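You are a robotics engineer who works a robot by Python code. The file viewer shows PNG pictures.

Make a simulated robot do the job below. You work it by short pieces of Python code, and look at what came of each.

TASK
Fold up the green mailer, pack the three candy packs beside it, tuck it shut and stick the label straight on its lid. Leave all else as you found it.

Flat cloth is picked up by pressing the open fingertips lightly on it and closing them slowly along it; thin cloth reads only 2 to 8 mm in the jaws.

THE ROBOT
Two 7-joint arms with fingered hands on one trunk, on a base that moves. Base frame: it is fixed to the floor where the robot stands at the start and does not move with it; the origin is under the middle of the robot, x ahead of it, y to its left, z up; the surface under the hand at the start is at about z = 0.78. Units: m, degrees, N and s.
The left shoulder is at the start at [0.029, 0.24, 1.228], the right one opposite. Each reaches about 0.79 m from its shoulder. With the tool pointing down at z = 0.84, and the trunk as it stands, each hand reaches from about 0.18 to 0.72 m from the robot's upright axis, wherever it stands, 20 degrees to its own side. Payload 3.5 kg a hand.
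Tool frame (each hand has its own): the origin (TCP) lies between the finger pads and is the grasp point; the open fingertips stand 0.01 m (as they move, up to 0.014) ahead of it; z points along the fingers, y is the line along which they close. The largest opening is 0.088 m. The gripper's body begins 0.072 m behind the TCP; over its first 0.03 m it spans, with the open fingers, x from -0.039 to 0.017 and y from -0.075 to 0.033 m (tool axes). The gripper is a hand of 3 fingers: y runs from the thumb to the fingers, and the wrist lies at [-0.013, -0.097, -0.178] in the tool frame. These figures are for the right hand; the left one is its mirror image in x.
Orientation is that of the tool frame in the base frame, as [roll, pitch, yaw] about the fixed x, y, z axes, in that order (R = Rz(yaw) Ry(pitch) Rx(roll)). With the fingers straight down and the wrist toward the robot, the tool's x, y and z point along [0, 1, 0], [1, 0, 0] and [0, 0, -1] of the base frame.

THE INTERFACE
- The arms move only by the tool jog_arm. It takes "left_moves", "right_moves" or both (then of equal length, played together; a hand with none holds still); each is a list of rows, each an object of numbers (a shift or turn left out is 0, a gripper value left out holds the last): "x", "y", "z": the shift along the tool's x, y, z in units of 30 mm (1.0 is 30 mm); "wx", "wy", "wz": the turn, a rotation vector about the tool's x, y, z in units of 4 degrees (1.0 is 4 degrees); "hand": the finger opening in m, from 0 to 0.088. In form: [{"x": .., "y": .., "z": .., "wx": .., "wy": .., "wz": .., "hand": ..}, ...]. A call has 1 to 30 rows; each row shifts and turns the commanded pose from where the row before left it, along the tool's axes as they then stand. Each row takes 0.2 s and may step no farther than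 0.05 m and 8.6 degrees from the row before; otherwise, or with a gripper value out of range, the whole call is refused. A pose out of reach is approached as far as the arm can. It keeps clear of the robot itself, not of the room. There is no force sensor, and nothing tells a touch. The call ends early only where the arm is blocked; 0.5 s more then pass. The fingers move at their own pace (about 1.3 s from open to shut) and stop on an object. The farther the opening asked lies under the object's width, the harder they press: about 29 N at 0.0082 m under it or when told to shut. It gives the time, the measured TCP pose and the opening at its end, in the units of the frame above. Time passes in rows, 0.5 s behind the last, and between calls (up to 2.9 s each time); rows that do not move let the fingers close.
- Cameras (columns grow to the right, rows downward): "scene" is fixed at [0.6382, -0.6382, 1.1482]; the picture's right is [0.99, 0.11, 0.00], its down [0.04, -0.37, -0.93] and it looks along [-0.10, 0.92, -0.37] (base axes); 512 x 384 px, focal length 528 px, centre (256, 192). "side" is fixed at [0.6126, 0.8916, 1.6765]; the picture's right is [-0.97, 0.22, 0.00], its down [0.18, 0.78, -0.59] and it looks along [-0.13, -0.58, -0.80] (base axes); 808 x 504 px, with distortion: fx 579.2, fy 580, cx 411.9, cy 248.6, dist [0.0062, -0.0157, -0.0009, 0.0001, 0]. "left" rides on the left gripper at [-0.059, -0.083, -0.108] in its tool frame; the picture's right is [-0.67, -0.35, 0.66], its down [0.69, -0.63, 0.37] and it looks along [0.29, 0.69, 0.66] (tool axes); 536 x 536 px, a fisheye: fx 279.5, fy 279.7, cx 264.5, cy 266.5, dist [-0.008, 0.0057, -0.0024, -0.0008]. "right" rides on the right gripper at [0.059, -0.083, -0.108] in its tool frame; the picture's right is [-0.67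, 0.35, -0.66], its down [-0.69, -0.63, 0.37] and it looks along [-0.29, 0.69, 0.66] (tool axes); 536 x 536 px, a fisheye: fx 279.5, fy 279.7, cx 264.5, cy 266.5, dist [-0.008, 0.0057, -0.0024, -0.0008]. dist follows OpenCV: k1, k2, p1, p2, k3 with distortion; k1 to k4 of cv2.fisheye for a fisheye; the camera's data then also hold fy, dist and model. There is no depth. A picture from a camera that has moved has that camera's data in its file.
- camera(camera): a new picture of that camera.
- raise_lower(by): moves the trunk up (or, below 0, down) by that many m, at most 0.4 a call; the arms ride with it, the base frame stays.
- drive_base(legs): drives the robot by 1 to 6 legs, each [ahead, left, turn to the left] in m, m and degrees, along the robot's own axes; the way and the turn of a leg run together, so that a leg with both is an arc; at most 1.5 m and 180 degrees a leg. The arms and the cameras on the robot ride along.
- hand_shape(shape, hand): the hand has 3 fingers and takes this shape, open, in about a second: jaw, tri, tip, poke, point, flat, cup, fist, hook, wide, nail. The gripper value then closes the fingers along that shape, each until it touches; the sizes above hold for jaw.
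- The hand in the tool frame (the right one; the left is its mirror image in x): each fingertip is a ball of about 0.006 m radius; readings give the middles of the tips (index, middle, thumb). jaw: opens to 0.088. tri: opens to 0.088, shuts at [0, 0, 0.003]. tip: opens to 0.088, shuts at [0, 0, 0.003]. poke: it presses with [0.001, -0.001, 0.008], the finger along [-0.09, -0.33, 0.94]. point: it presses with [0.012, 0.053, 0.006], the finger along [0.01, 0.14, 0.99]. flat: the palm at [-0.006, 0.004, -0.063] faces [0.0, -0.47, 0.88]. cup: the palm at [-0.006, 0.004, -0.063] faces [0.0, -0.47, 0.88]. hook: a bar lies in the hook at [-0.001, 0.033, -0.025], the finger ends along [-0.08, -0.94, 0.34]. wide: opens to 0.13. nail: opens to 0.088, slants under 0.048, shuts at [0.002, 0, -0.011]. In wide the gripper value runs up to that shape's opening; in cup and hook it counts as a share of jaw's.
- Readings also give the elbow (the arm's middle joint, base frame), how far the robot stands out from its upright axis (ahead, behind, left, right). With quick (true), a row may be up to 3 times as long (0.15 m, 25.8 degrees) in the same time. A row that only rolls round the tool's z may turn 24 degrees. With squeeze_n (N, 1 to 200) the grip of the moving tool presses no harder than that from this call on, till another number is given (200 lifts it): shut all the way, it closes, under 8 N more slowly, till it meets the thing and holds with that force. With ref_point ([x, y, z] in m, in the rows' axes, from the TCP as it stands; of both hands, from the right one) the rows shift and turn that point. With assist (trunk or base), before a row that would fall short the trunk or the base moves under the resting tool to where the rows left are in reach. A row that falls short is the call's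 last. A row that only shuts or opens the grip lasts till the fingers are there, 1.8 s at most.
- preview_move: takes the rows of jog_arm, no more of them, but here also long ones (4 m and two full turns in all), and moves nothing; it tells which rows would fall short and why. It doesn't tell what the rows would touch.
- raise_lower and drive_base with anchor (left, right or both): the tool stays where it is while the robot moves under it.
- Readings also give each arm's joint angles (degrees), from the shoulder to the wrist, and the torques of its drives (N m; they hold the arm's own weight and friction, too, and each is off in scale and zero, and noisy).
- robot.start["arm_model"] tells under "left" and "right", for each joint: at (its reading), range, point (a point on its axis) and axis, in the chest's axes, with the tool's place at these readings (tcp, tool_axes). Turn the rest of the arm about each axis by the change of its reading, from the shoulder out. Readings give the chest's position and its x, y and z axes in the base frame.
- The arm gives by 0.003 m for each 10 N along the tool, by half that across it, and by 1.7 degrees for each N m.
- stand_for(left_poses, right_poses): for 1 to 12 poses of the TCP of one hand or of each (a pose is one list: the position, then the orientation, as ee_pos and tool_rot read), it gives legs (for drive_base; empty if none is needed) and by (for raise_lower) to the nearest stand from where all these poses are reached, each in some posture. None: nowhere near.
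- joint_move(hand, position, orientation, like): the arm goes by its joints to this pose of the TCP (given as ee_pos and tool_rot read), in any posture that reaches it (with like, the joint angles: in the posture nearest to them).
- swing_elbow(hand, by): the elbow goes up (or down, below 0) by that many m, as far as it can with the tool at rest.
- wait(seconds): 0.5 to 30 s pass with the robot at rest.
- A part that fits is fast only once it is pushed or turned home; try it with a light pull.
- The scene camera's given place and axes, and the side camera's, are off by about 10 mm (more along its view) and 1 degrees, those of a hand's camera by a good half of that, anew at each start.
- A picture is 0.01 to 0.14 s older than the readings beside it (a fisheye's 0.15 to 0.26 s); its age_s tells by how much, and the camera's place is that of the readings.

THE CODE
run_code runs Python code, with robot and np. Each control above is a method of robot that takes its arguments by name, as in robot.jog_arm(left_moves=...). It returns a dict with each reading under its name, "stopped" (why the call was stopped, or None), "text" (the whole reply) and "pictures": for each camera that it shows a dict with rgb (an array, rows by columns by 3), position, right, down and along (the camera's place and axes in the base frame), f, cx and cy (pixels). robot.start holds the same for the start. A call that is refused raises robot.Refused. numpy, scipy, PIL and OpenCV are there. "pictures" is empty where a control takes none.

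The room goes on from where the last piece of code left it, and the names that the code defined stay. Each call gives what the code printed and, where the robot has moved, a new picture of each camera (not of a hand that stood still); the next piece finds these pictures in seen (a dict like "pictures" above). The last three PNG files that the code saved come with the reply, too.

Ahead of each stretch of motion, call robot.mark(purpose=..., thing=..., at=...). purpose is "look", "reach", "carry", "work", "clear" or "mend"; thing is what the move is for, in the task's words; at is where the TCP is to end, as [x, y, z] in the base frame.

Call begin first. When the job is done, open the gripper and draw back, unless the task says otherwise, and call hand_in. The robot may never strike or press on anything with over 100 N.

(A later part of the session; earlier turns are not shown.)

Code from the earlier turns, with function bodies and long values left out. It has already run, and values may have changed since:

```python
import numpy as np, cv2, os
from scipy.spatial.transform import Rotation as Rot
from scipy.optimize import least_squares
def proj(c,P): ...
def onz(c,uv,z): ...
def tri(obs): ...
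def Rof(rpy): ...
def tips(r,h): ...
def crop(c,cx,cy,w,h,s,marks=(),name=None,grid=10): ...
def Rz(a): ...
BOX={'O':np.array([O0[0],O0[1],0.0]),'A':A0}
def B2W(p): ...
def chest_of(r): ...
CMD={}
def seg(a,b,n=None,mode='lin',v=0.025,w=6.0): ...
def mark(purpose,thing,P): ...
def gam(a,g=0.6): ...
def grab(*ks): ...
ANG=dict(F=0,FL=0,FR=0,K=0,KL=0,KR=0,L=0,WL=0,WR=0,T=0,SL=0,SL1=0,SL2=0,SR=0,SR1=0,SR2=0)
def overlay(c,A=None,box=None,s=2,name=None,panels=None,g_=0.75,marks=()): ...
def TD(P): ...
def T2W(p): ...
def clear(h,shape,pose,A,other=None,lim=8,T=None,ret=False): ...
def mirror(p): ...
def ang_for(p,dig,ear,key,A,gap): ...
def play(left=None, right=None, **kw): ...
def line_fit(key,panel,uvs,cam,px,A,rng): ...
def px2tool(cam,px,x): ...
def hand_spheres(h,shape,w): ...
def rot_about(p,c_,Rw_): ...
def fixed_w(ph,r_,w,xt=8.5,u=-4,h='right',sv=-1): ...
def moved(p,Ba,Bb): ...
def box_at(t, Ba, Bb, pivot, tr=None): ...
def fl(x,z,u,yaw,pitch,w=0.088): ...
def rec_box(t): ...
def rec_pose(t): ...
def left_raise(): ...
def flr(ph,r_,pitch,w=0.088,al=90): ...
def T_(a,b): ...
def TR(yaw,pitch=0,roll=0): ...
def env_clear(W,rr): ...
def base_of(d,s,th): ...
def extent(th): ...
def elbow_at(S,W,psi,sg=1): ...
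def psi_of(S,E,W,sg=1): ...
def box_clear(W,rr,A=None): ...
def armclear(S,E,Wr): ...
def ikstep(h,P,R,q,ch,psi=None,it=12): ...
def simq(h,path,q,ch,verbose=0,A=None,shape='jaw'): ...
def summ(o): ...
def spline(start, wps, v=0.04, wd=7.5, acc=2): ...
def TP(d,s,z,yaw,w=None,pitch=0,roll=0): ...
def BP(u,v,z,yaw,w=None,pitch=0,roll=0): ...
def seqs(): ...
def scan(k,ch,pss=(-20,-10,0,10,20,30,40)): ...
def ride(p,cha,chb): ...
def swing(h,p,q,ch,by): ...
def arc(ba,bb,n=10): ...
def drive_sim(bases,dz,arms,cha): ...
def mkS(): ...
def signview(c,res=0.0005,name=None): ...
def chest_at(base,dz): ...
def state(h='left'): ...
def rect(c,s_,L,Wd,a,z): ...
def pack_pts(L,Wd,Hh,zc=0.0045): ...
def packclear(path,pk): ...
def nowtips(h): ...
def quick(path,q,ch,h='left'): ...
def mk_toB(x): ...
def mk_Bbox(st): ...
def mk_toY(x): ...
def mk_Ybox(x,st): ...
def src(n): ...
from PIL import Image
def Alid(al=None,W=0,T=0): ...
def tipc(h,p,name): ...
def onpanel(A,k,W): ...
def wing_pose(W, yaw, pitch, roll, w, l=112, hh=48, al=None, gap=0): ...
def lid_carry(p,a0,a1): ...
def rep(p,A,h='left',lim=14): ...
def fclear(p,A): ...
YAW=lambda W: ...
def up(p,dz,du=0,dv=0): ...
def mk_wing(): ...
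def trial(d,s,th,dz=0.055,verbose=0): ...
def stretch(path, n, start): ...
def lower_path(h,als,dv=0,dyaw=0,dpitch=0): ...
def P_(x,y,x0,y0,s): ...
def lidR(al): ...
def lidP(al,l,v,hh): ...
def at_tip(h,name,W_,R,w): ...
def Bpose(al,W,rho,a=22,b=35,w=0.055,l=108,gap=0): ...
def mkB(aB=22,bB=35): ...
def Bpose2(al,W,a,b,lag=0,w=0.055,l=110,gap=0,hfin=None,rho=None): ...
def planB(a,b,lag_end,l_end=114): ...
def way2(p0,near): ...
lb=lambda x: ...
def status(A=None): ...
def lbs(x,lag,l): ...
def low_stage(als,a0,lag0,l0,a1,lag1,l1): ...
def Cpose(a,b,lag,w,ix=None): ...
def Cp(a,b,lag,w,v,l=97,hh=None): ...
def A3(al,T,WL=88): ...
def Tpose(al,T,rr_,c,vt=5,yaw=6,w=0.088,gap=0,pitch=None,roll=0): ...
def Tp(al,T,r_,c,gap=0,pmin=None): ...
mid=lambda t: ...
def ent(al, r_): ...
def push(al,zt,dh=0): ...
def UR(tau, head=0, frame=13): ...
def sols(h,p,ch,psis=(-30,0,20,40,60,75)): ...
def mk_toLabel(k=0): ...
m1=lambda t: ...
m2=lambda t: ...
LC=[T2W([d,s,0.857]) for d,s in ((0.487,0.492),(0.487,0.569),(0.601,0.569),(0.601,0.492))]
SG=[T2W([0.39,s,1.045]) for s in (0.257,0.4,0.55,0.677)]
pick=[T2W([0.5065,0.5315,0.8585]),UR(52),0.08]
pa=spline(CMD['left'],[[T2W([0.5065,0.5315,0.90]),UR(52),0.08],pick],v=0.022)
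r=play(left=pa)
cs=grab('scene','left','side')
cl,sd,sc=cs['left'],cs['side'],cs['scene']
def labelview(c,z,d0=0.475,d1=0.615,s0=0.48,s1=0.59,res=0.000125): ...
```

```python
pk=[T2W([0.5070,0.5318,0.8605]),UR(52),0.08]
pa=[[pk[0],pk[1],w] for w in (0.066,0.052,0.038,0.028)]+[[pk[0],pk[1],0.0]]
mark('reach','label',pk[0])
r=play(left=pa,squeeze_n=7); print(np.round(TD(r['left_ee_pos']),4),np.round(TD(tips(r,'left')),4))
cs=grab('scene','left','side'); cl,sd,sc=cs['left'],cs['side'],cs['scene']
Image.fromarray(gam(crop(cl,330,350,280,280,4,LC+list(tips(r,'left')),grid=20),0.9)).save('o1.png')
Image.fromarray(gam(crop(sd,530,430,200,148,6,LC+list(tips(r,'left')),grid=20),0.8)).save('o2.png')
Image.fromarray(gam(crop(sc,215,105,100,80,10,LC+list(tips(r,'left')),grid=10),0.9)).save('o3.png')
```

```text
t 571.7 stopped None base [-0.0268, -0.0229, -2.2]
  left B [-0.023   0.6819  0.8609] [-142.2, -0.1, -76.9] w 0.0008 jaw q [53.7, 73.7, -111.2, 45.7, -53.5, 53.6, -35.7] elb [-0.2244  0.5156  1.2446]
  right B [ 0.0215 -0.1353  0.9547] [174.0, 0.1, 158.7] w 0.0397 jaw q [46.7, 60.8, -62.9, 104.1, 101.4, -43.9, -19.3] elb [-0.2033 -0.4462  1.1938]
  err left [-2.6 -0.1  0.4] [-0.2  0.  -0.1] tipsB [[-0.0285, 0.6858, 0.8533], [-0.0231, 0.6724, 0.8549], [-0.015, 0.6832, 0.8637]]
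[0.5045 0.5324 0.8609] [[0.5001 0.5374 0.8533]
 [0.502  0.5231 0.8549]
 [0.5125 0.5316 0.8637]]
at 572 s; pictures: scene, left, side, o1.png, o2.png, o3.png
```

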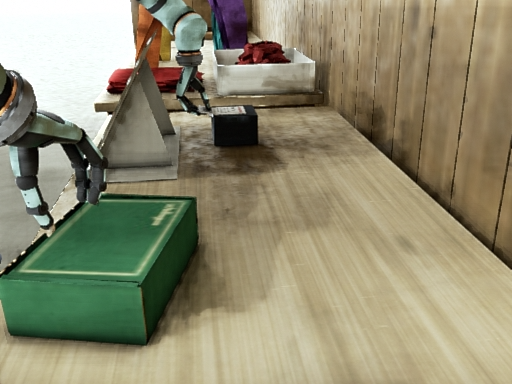

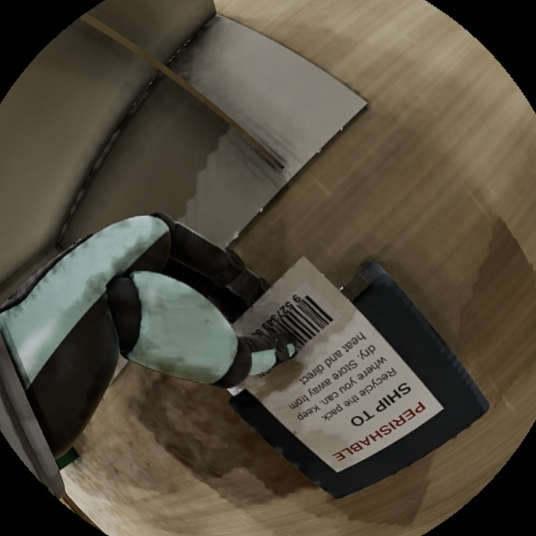

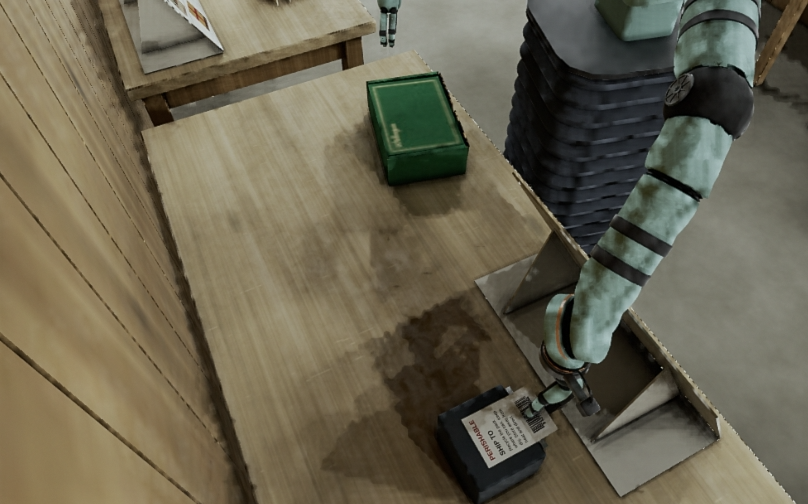

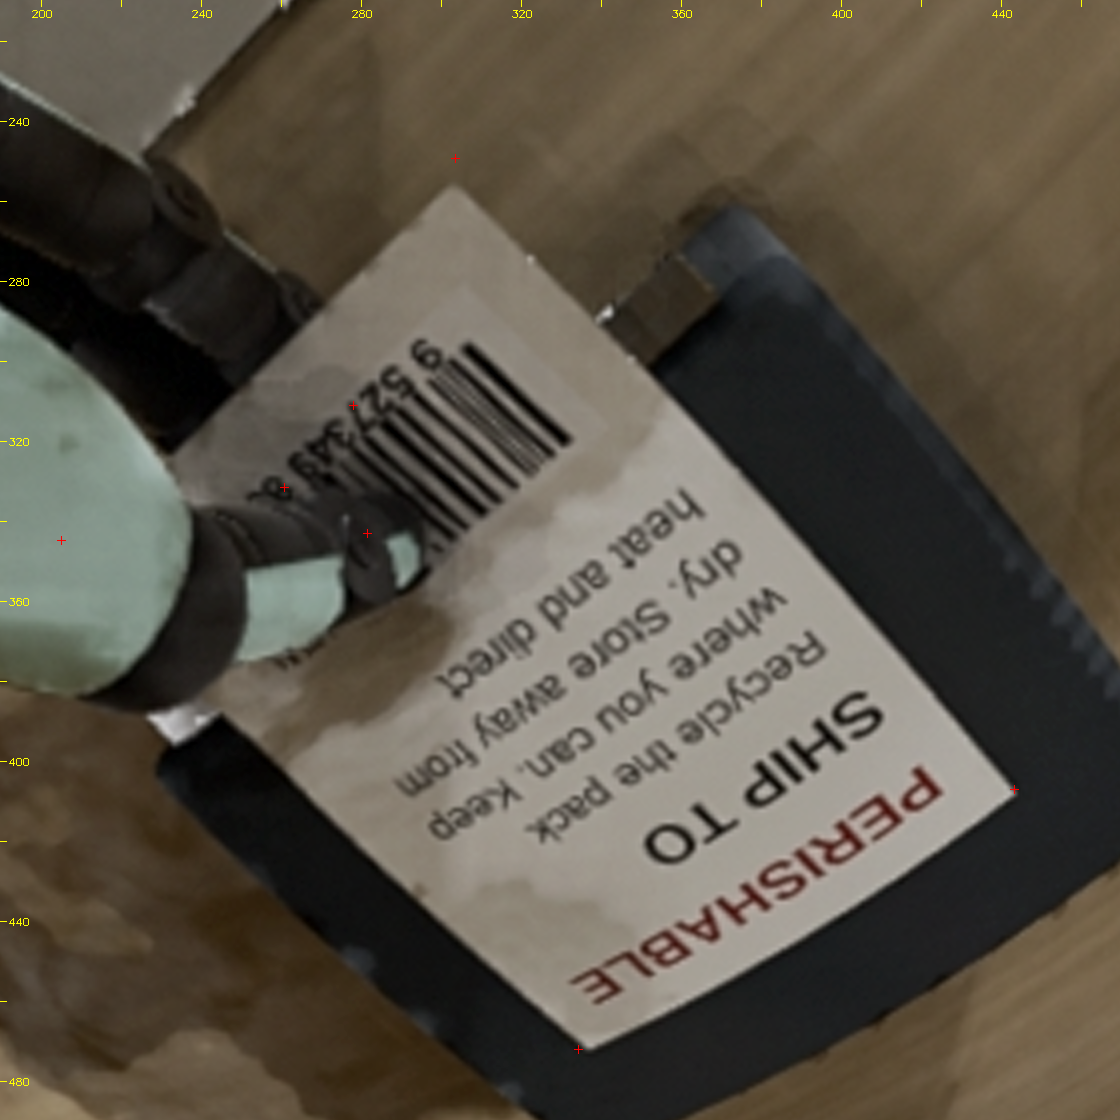

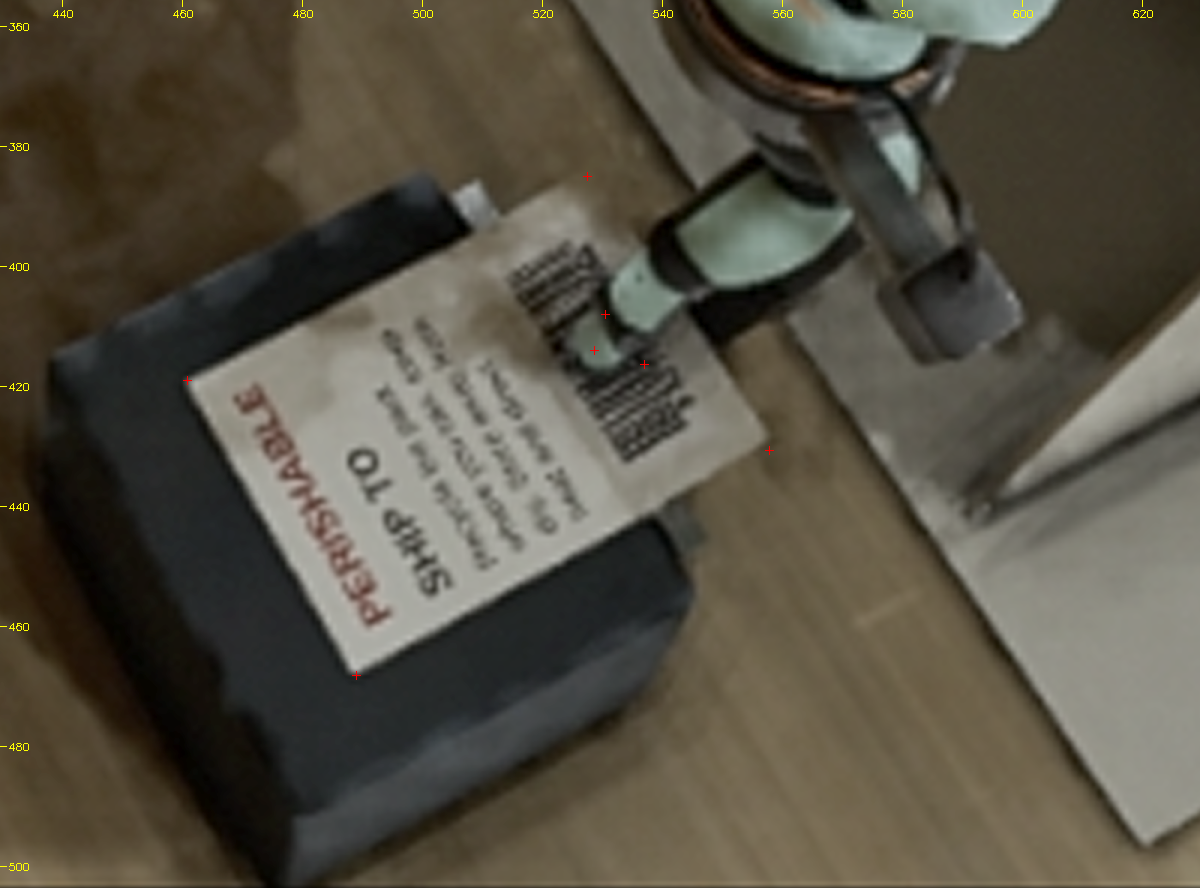

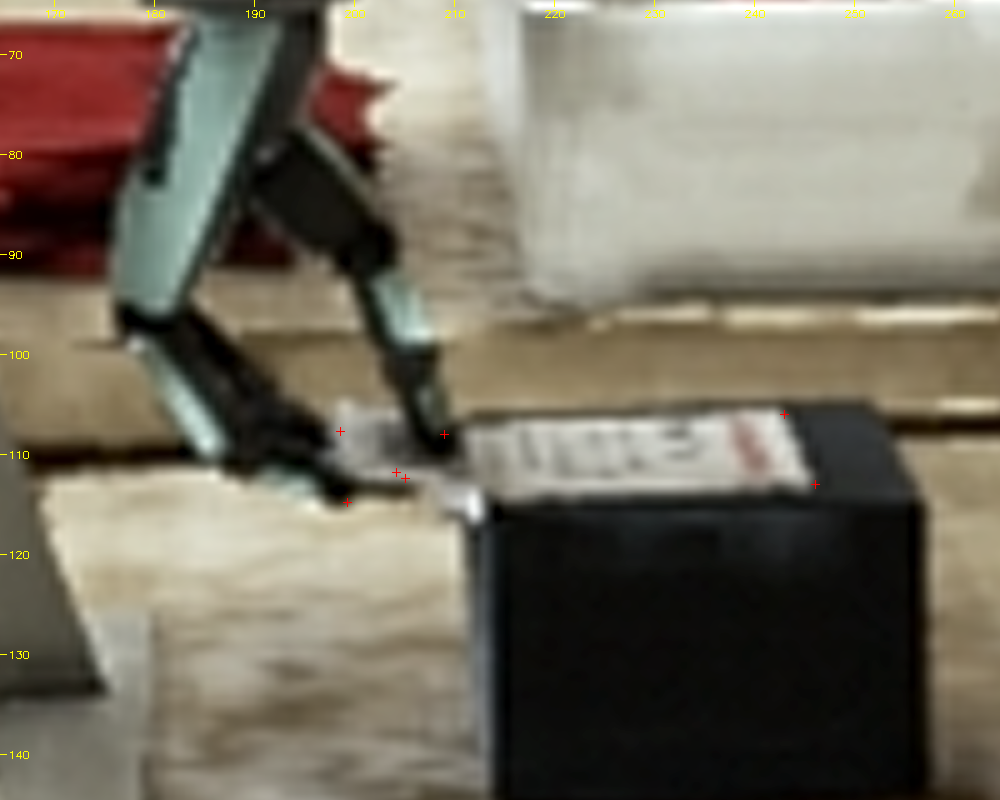

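```python
p0=[CMD['left'][0],CMD['left'][1],0.0]
def pe(dd,dz): return [p0[0]+T2W([dd/1000,0,dz/1000]),p0[1],0.0]
pa=[pe(*x) for x in ((2,3.5),(5.5,9.5),(9.5,17),(13.5,25),(17.5,33),(20,38.5))]
mark('work','label',pe(36,85)[0])
tauL=list(r['left_joint torques'])
r=play(left=pa,squeeze_n=14); print(np.round(TD(r['left_ee_pos']),4),np.round(TD(tips(r,'left')),4))
cs=grab('scene','left','side'); cl,sd,sc=cs['left'],cs['side'],cs['scene']
Image.fromarray(gam(crop(cl,330,350,280,280,4,LC+list(tips(r,'left')),grid=20),0.9)).save('o1.png')
Image.fromarray(gam(crop(sd,530,430,200,148,6,LC+list(tips(r,'left')),grid=20),0.8)).save('o2.png')
Image.fromarray(gam(crop(sc,215,105,100,80,10,LC+list(tips(r,'left')),grid=10),0.9)).save('o3.png')
```

```text
t 573.4 stopped None base [-0.0268, -0.0229, -2.2]
  left B [-0.0035  0.6868  0.8983] [-142.2, 0.0, -76.9] w 0.0004 jaw q [59.0, 75.3, -112.4, 45.2, -56.8, 59.3, -36.2] elb [-0.2191  0.5124  1.2606]
  right B [ 0.0213 -0.1352  0.9548] [174.0, 0.1, 158.7] w 0.0397 jaw q [46.7, 60.9, -62.9, 104.2, 101.3, -43.8, -19.3] elb [-0.2033 -0.4462  1.1938]
  err left [-2.5 -0.2 -0.7] [-0.2 -0.1 -0.1] tipsB [[-0.0077, 0.6915, 0.8934], [-0.0033, 0.6765, 0.8943], [0.0001, 0.6887, 0.8986]]
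[0.5246 0.5322 0.8983] [[0.5217 0.5378 0.8934]
 [0.5222 0.5222 0.8943]
 [0.5285 0.5331 0.8986]]
at 573 s; pictures: scene, left, side, o1.png, o2.png, o3.png
```

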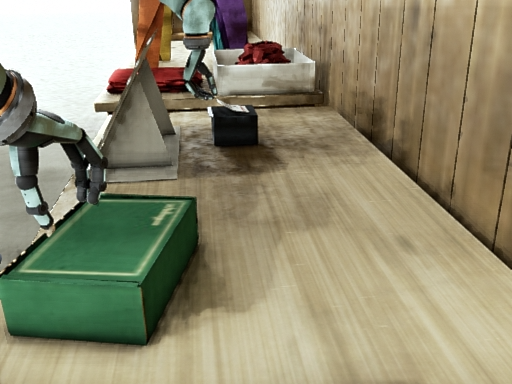

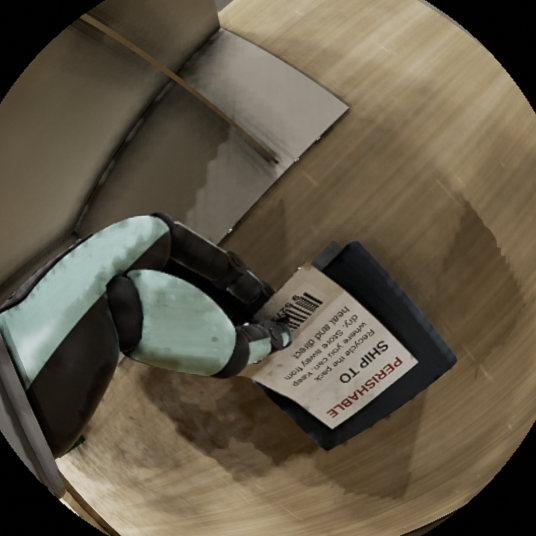

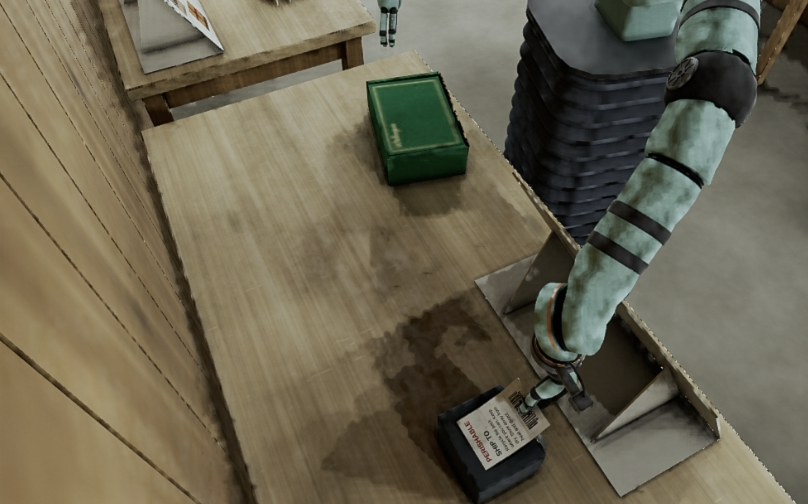

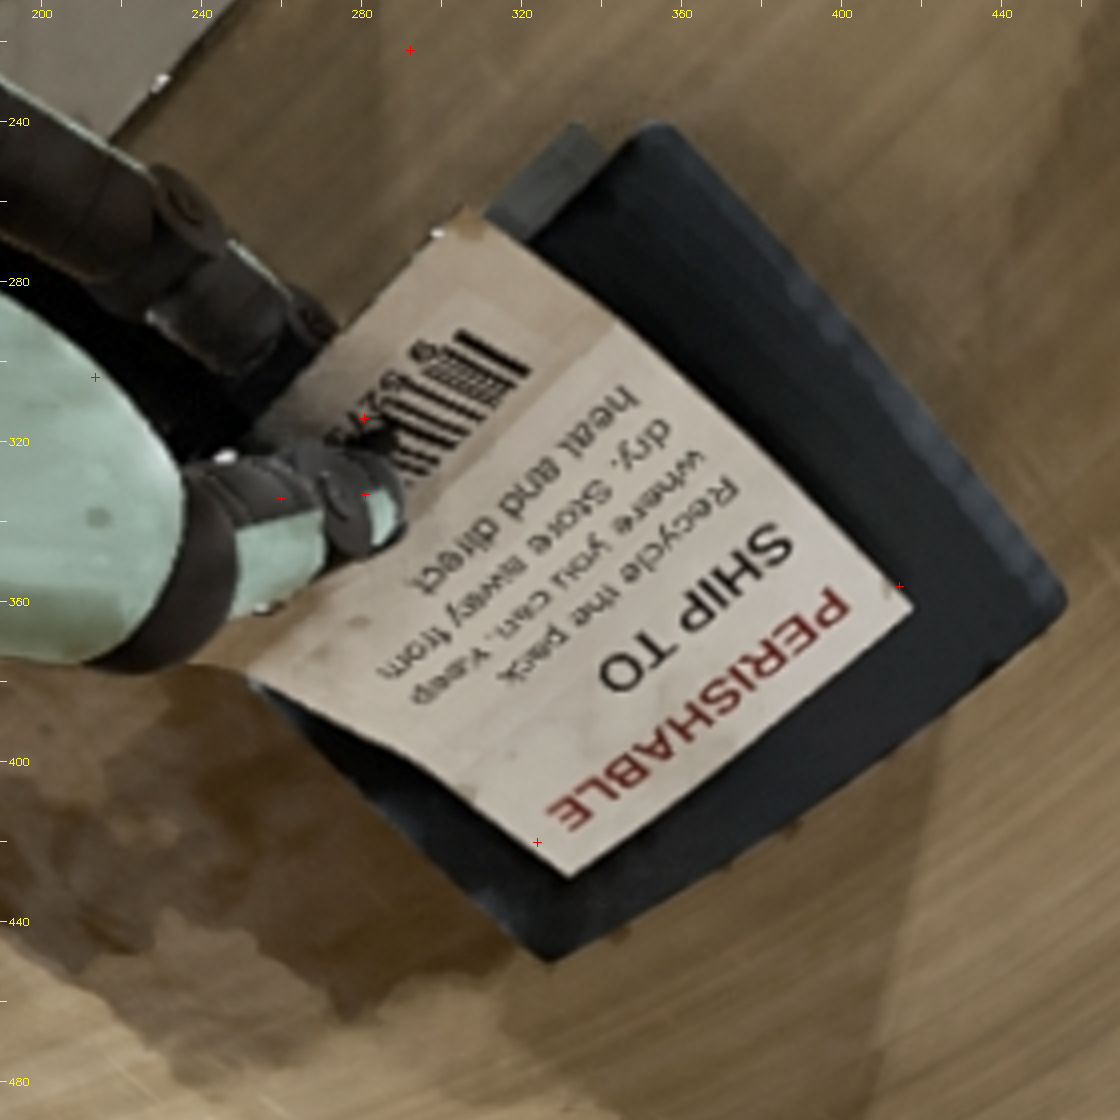

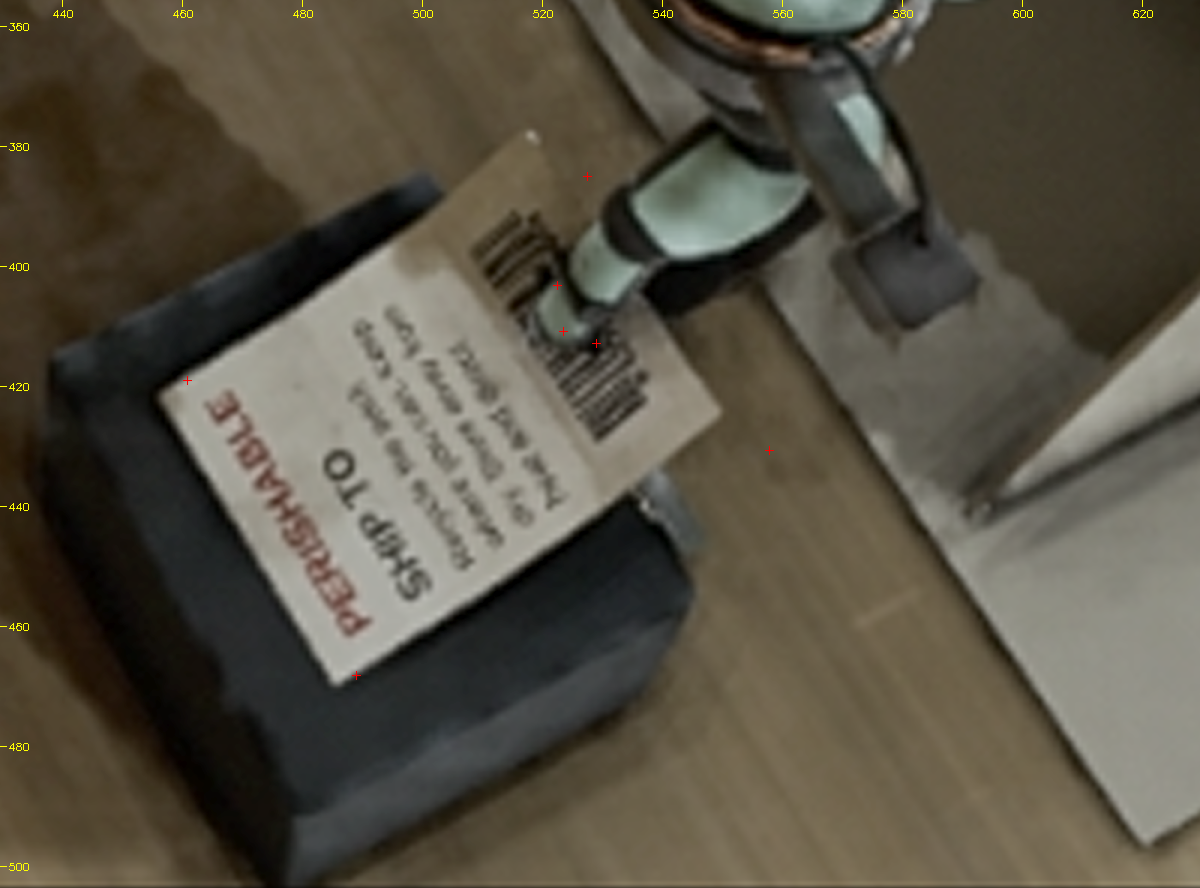

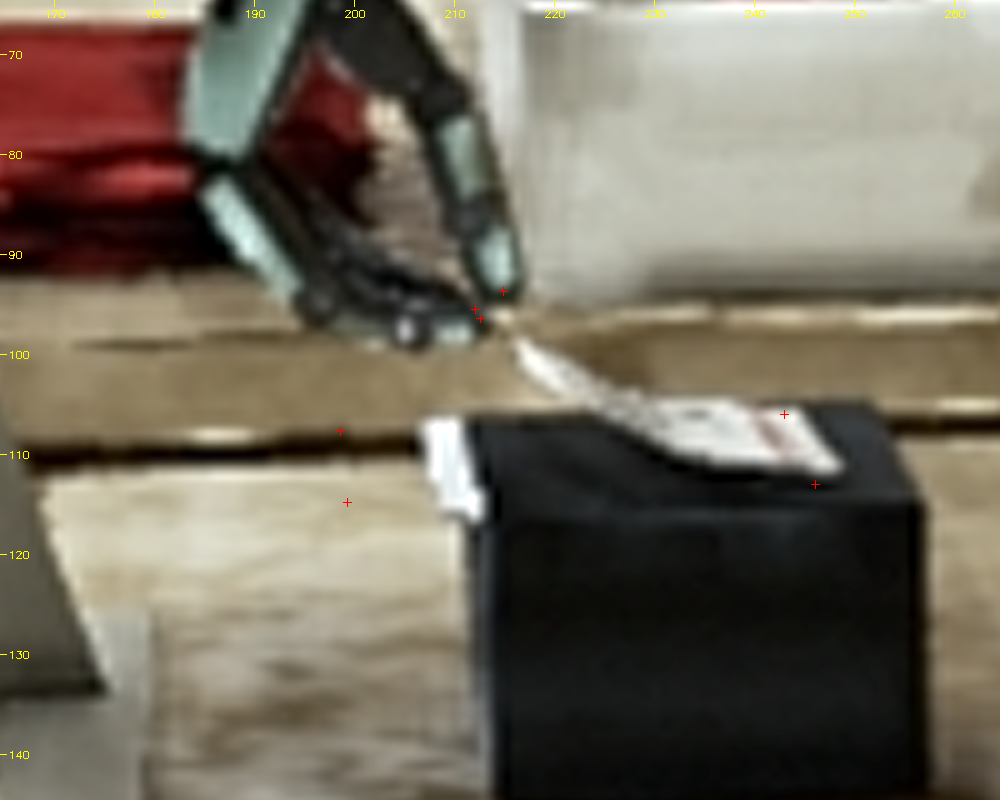

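```python
pa=spline(CMD['left'],[pe(24,65),[T2W([0.529,0.515,0.975]),UR(52),0.0]],v=0.022)
o=simq('left',pa,np.array(r['left_joint angles']),chest_of(r)); print(summ(o))
mark('carry','label',B2W([-0.04,-0.01,0.88]))
r=play(left=pa); print(np.round(TD(r['left_ee_pos']),4),np.round(TD(tips(r,'left')),4))
cs=grab('scene','left','side'); cl,sd,sc=cs['left'],cs['side'],cs['scene']
Image.fromarray(gam(crop(cl,310,330,200,200,5,list(tips(r,'left')),grid=10),0.9)).save('o1.png')
Image.fromarray(gam(crop(sd,500,400,200,148,6,list(tips(r,'left')),grid=20),0.8)).save('o2.png')
Image.fromarray(gam(crop(sc,220,85,100,80,10,list(tips(r,'left')),grid=10),0.9)).save('o3.png')
```

```text
e=0 asign=68 abox=484 hsign=69 hdisp=39 hbox=533 dq=5 lim=29 psi[50,56] |q6|>=60
t 574.7 stopped None base [-0.0268, -0.0229, -2.2]
  left B [0.0024 0.6717 0.9719] [-142.2, 0.1, -76.7] w 0.0004 jaw q [74.9, 84.8, -120.2, 59.7, -65.1, 62.3, -28.6] elb [-0.2373  0.5244  1.3279]
  right B [ 0.021  -0.1351  0.9546] [174.0, 0.1, 158.7] w 0.0397 jaw q [46.6, 60.6, -63.0, 103.9, 101.3, -43.8, -19.5] elb [-0.2033 -0.4479  1.1945]
  err left [-2.7  0.5 -3.1] [-0.2 -0.3 -0.2] tipsB [[-0.0018, 0.6764, 0.967], [0.0026, 0.6615, 0.9679], [0.0063, 0.6731, 0.9723]]
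[0.5265 0.5162 0.9719] [[0.5236 0.5218 0.967 ]
 [0.5242 0.5062 0.9679]
 [0.5306 0.5165 0.9723]]
at 575 s; pictures: scene, left, side, o1.png, o2.png, o3.png
```

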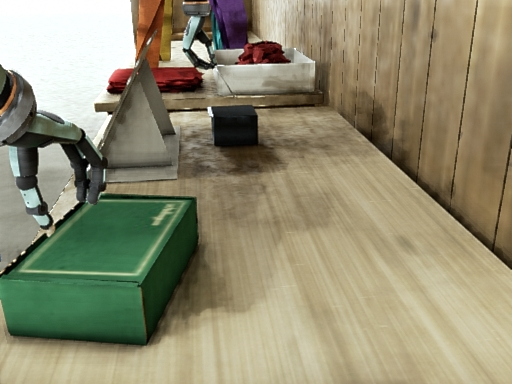

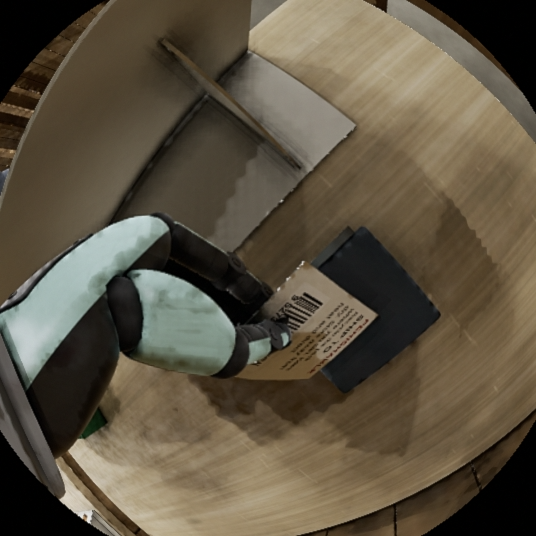

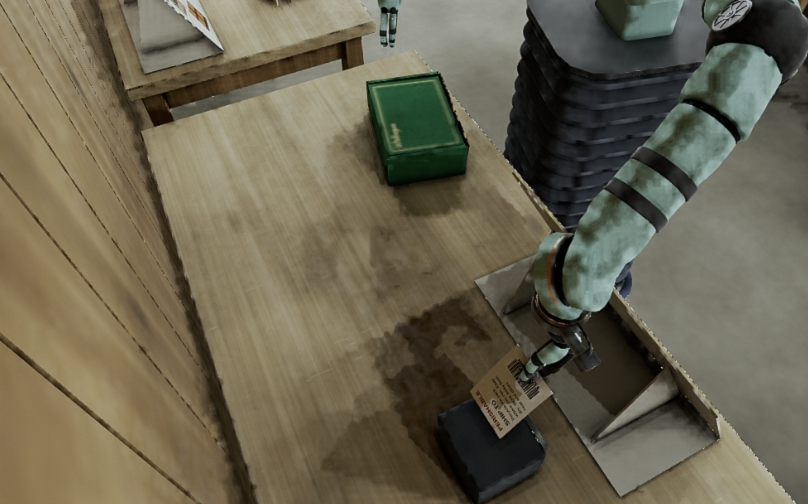

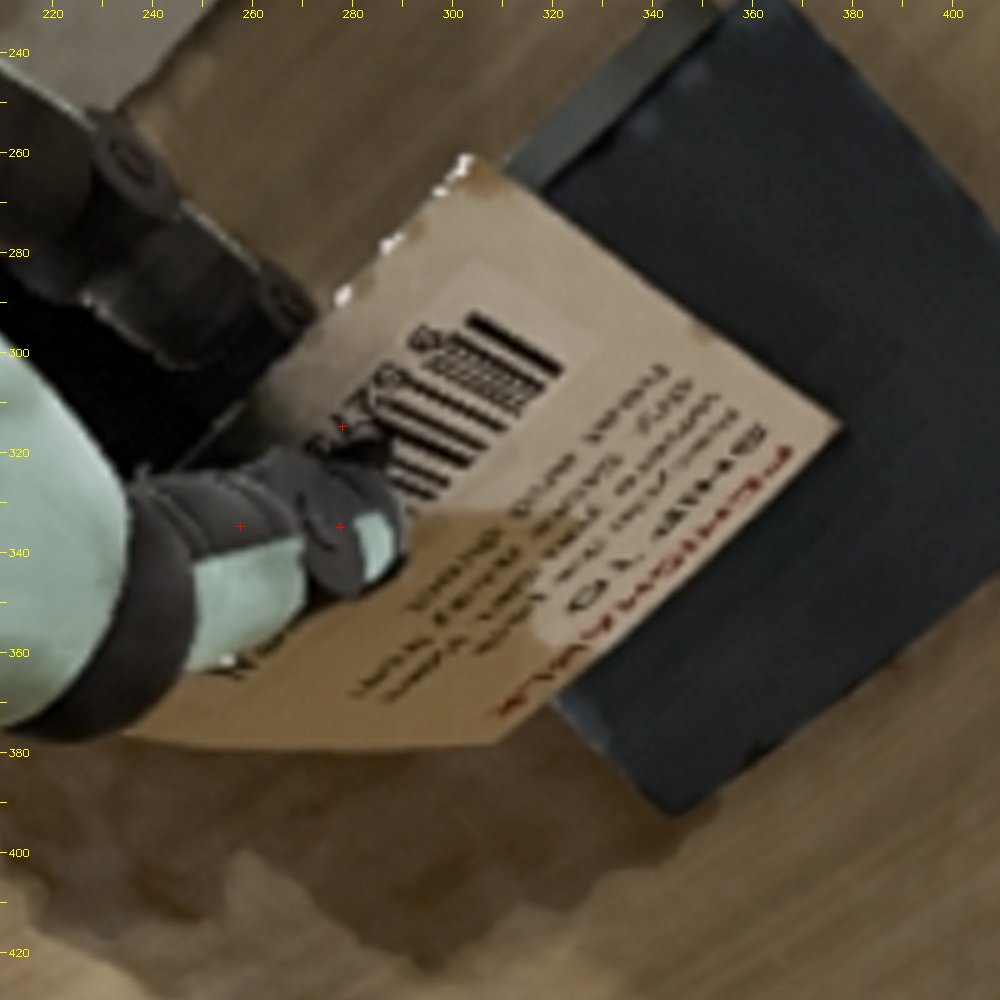

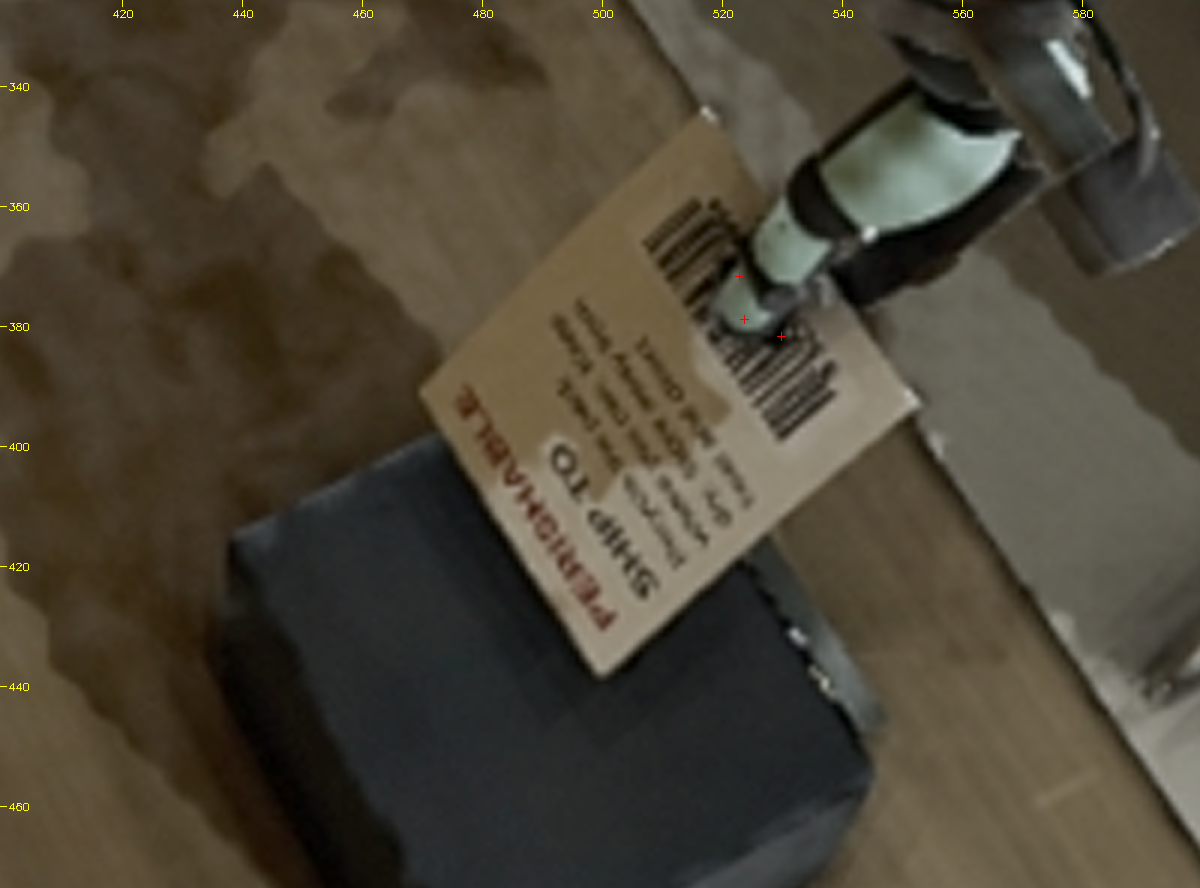

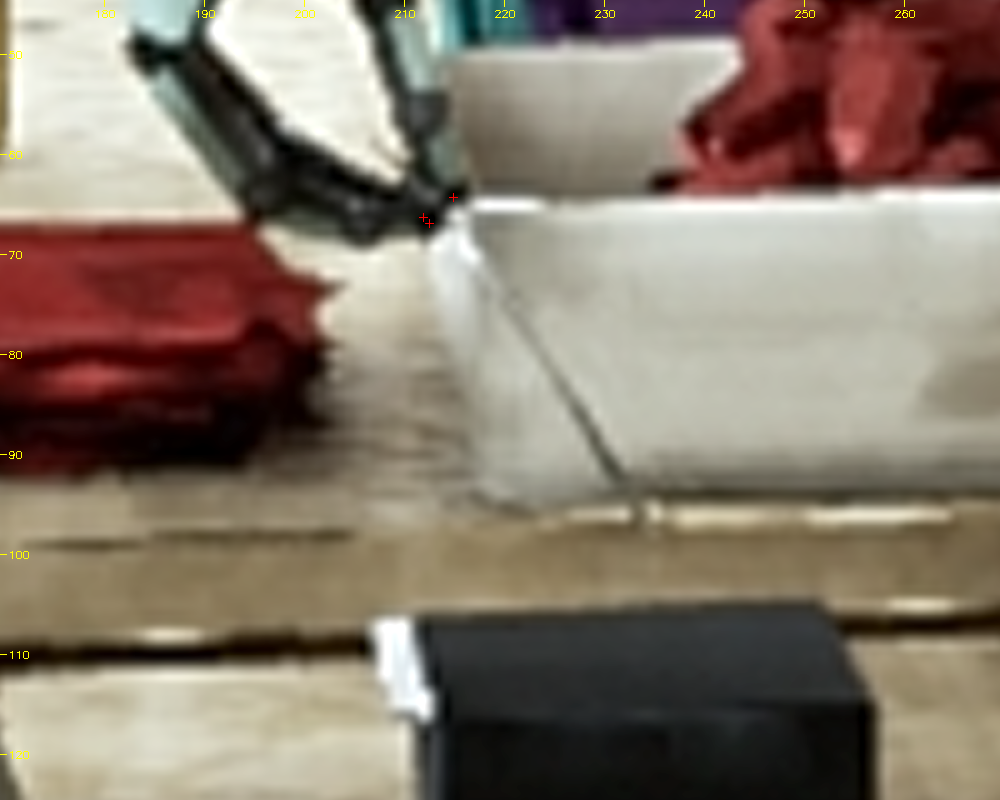

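```python
def label_pts(x):
    # tool frame; x: offset across, grip depth, offset normal, yaw, roll, pitch, bend1, bend2 (deg; + = sagging toward the fingers)
    ox,g,oy,yw,rl,pt,b1,b2=x; R0=Rot.from_euler('yzx',[yw,rl,-pt],degrees=True).as_matrix()
    c=np.array([0,oy,3.])+R0@np.array([ox,0,-g]); out=[]; ang=0; Rk=R0
    for k,b in enumerate((0,b1,b2,0)):
        out.append([c+R0@[-38,0,0],c+R0@[38,0,0]]); ang+=b; Rk=R0@Rot.from_euler('x',-ang,degrees=True).as_matrix(); c=c+Rk@[0,0,38]
    return np.array(out)/1000   # [joint 0..3][left,right]
def labW(x,p): return p[0]+label_pts(x)@p[1].T
pn=[np.array(r['left_ee_pos']),Rof(r['left_tool_rot'])]
obsL=[(cl,0,0,P_(470,155,210,230,5)),(cl,3,0,P_(843,427,210,230,5)),(cl,3,1,P_(497,742,210,230,5))]
obsS=[(sd,0,1,P_(708,110,400,326,6)),(sd,0,0,P_(918,400,400,326,6)),(sd,3,0,P_(603,676,400,326,6)),(sd,3,1,P_(420,392,400,326,6))]
def f(y):
    W_=labW(y[:8],pn); e=[proj(c,W_[j,k])-px for c,j,k,px in obsL]+[proj(c,W_[j,k])+y[8:10]-px for c,j,k,px in obsS]
    return np.r_[np.concatenate(e),y[2]*0.7,y[8:10]*0.3,(y[6]-2*y[7])*0.2,y[6]*0.05]
s=least_squares(f,[0,19,0,0,0,0,3,1,0,0]); LX=s.x[:8]; print(np.round(s.x,1),np.round(s.fun,1))
W_=labW(LX,pn); print(np.round(TD(W_.reshape(-1,3)),4))
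e_=TD(W_[3,0]-W_[3,1]); print('far edge: heading',np.degrees(np.arctan2(-e_[0],e_[1])),'roll',np.degrees(np.arcsin(e_[2]/0.076)))
Image.fromarray(gam(crop(sc,220,85,100,80,10,list(W_.reshape(-1,3)),grid=10),0.9)).save('o3.png')
```

```text
[ 2.1 17.8 -0.2  0.7 -4.6 -8.9 14.2  7.3  1.6 -1.7] [-0.1  0.2 -0.  -0.4 -0.  -0.1  0.3 -0.4  0.5  0.4 -0.5  0.3 -0.4 -0.1 -0.2  0.5 -0.5 -0.1  0.7]
[[0.5137 0.5521 0.9795]
 [0.5176 0.4764 0.9845]
 [0.5414 0.5518 0.9535]
 [0.5453 0.4761 0.9585]
 [0.5618 0.5507 0.9215]
 [0.5657 0.475  0.9265]
 [0.5781 0.5493 0.8872]
 [0.582  0.4736 0.8922]]
far edge: heading 2.9429207220961184 roll -3.7761382239934638
at 575 s; pictures: o3.png
```

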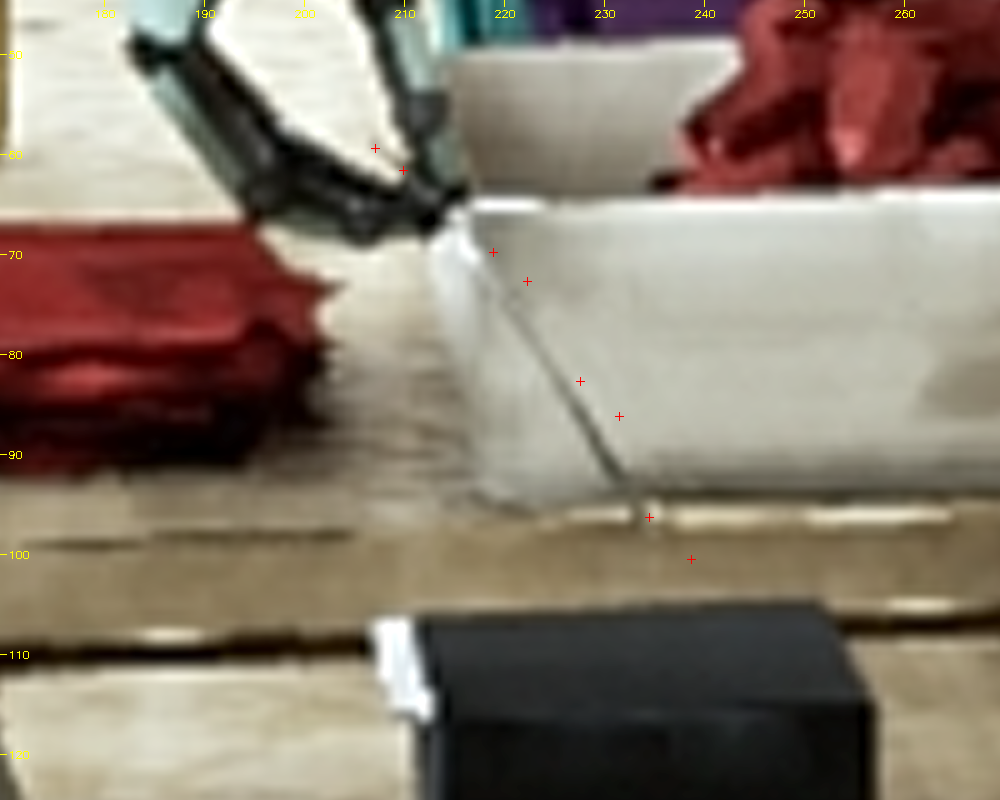

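```python
cr=grab('right')['right']
A=dict(ANG)
overlay(cr,A,box=(30,110,290,390),s=4,name='o1.png',panels=['F','L','SL','SR','K'])
overlay(sd,A,box=(350,60,480,195),s=7,name='o2.png',panels=['F','L','SL','SR','K'])
Rl=Rot.from_euler('yzx',[LX[3],LX[4],-LX[5]],degrees=True).as_matrix(); wax=Rl[:,0]
def RP(tau):
    R=UR(tau,frame=BOX['A']); a=R@wax; b=Rz(BOX['A'])@np.array([0,-1.,0]); ax=np.cross(a,b)
    return Rot.from_rotvec(ax/np.linalg.norm(ax)*np.arcsin(np.linalg.norm(ax))).as_matrix()@R
VL=-0.010; UF=0.0585; ZL=0.8583
def lay(x,hh,tau,w=0.0):
    # pinch point x mm before the label's far edge, hh mm over the lid
    R=RP(tau); pin=np.array([0,LX[2],3.])/1000+Rl@np.array([LX[0],0,0])/1000
    return [B2W([UF-x/1000,VL,ZL+hh/1000])-R@pin,R,w]
over=lay(68,88,33)
p0=CMD['left']; mid=lambda t: seg(p0,over,n=20)[max(0,int(t*20)-1)][1]
carry=spline(p0,[[T2W([0.525,0.36,0.985]),mid(0.1),0.0],[T2W([0.48,0.12,0.985]),mid(0.5),0.0],[T2W([0.385,-0.09,0.968]),mid(0.95),0.0],over],v=0.042,wd=6)
down=[lay(*x) for x in ((69,76,33),(71,65,33),(78,54,34),(85,42,36),(90,30,39),(92.5,21,42),(93.5,15.5,44))]
cha=chest_of(r); o=simq('left',carry+down,np.array(r['left_joint angles']),cha,verbose=2); print(summ(o),min(x['hbody'] for x in o))
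print([clear('left','jaw',p,ANG,other=('right','jaw',CMD['right']),ret=True)['other'] for p in (carry[-1],down[-1])])
```

```text
0 [0.53  0.5   0.976] [77, 85, -121, 63, -67, 61, -25] e=0 psi=50 asign=124 abox=509 hsign=69 hdisp=107 hbox=519 htab=184 dq=4
2 [0.53  0.428 0.982] [85, 85, -124, 78, -76, 57, -7] e=0 psi=46 asign=127 abox=505 hsign=68 hdisp=121 hbox=453 htab=190 dq=10
4 [0.523 0.348 0.985] [92, 83, -126, 90, -86, 53, 13] e=0 psi=44 asign=121 abox=444 hsign=60 hdisp=166 hbox=379 htab=193 dq=10
6 [0.51  0.269 0.985] [96, 77, -128, 101, -96, 49, 33] e=0 psi=43 asign=109 abox=386 hsign=45 hdisp=229 hbox=305 htab=193 dq=10
8 [0.495 0.189 0.985] [98, 69, -127, 108, -107, 49, 53] e=0 psi=42 asign=117 abox=335 hsign=56 hdisp=300 hbox=234 htab=192 dq=9
10 [0.478 0.111 0.985] [100, 58, -124, 110, -115, 51, 69] e=0 psi=41 asign=158 abox=297 hsign=115 hdisp=373 hbox=171 htab=192 dq=7
12 [0.451 0.034 0.982] [100, 46, -121, 111, -123, 56, 81] e=0 psi=40 asign=203 abox=272 hsign=161 hdisp=446 hbox=121 htab=188 dq=6
14 [ 0.415 -0.039  0.975] [101, 32, -117, 109, -128, 62, 91] e=0 psi=38 asign=246 abox=258 hsign=222 hdisp=516 hbox=102 htab=179 dq=7
16 [ 0.374 -0.105  0.964] [101, 19, -115, 103, -130, 67, 96] e=0 psi=36 asign=279 abox=243 hsign=286 hdisp=579 hbox=89 htab=165 dq=7
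18 [ 0.344 -0.139  0.948] [99, 10, -114, 99, -131, 70, 98] e=0 psi=35 asign=284 abox=226 hsign=321 hdisp=611 hbox=73 htab=149 dq=3
20 [ 0.341 -0.138  0.925] [97, 8, -115, 96, -133, 69, 99] e=0 psi=34 asign=275 abox=204 hsign=319 hdisp=603 hbox=50 htab=126 dq=1
22 [ 0.327 -0.134  0.902] [94, 7, -116, 95, -132, 68, 99] e=0 psi=32 asign=263 abox=186 hsign=316 hdisp=597 hbox=29 htab=105 dq=2
24 [ 0.32  -0.133  0.881] [90, 7, -115, 91, -126, 65, 92] e=0 psi=30 asign=247 abox=172 hsign=315 hdisp=591 hbox=12 htab=88 dq=4
25 [ 0.319 -0.132  0.876] [89, 7, -115, 89, -123, 65, 89] e=0 psi=29 asign=242 abox=169 hsign=315 hdisp=589 hbox=7 htab=83 dq=3
e=0 asign=108 abox=169 hsign=41 hdisp=107 hbox=7 dq=10 lim=19 psi[29,50] |q6|>=49 81.08172408040672
[('thumb0/index1', np.float64(87.23480310919439)), ('flange/index2', np.float64(79.1273521073423))]
at 575 s; pictures: o1.png, o2.png
```

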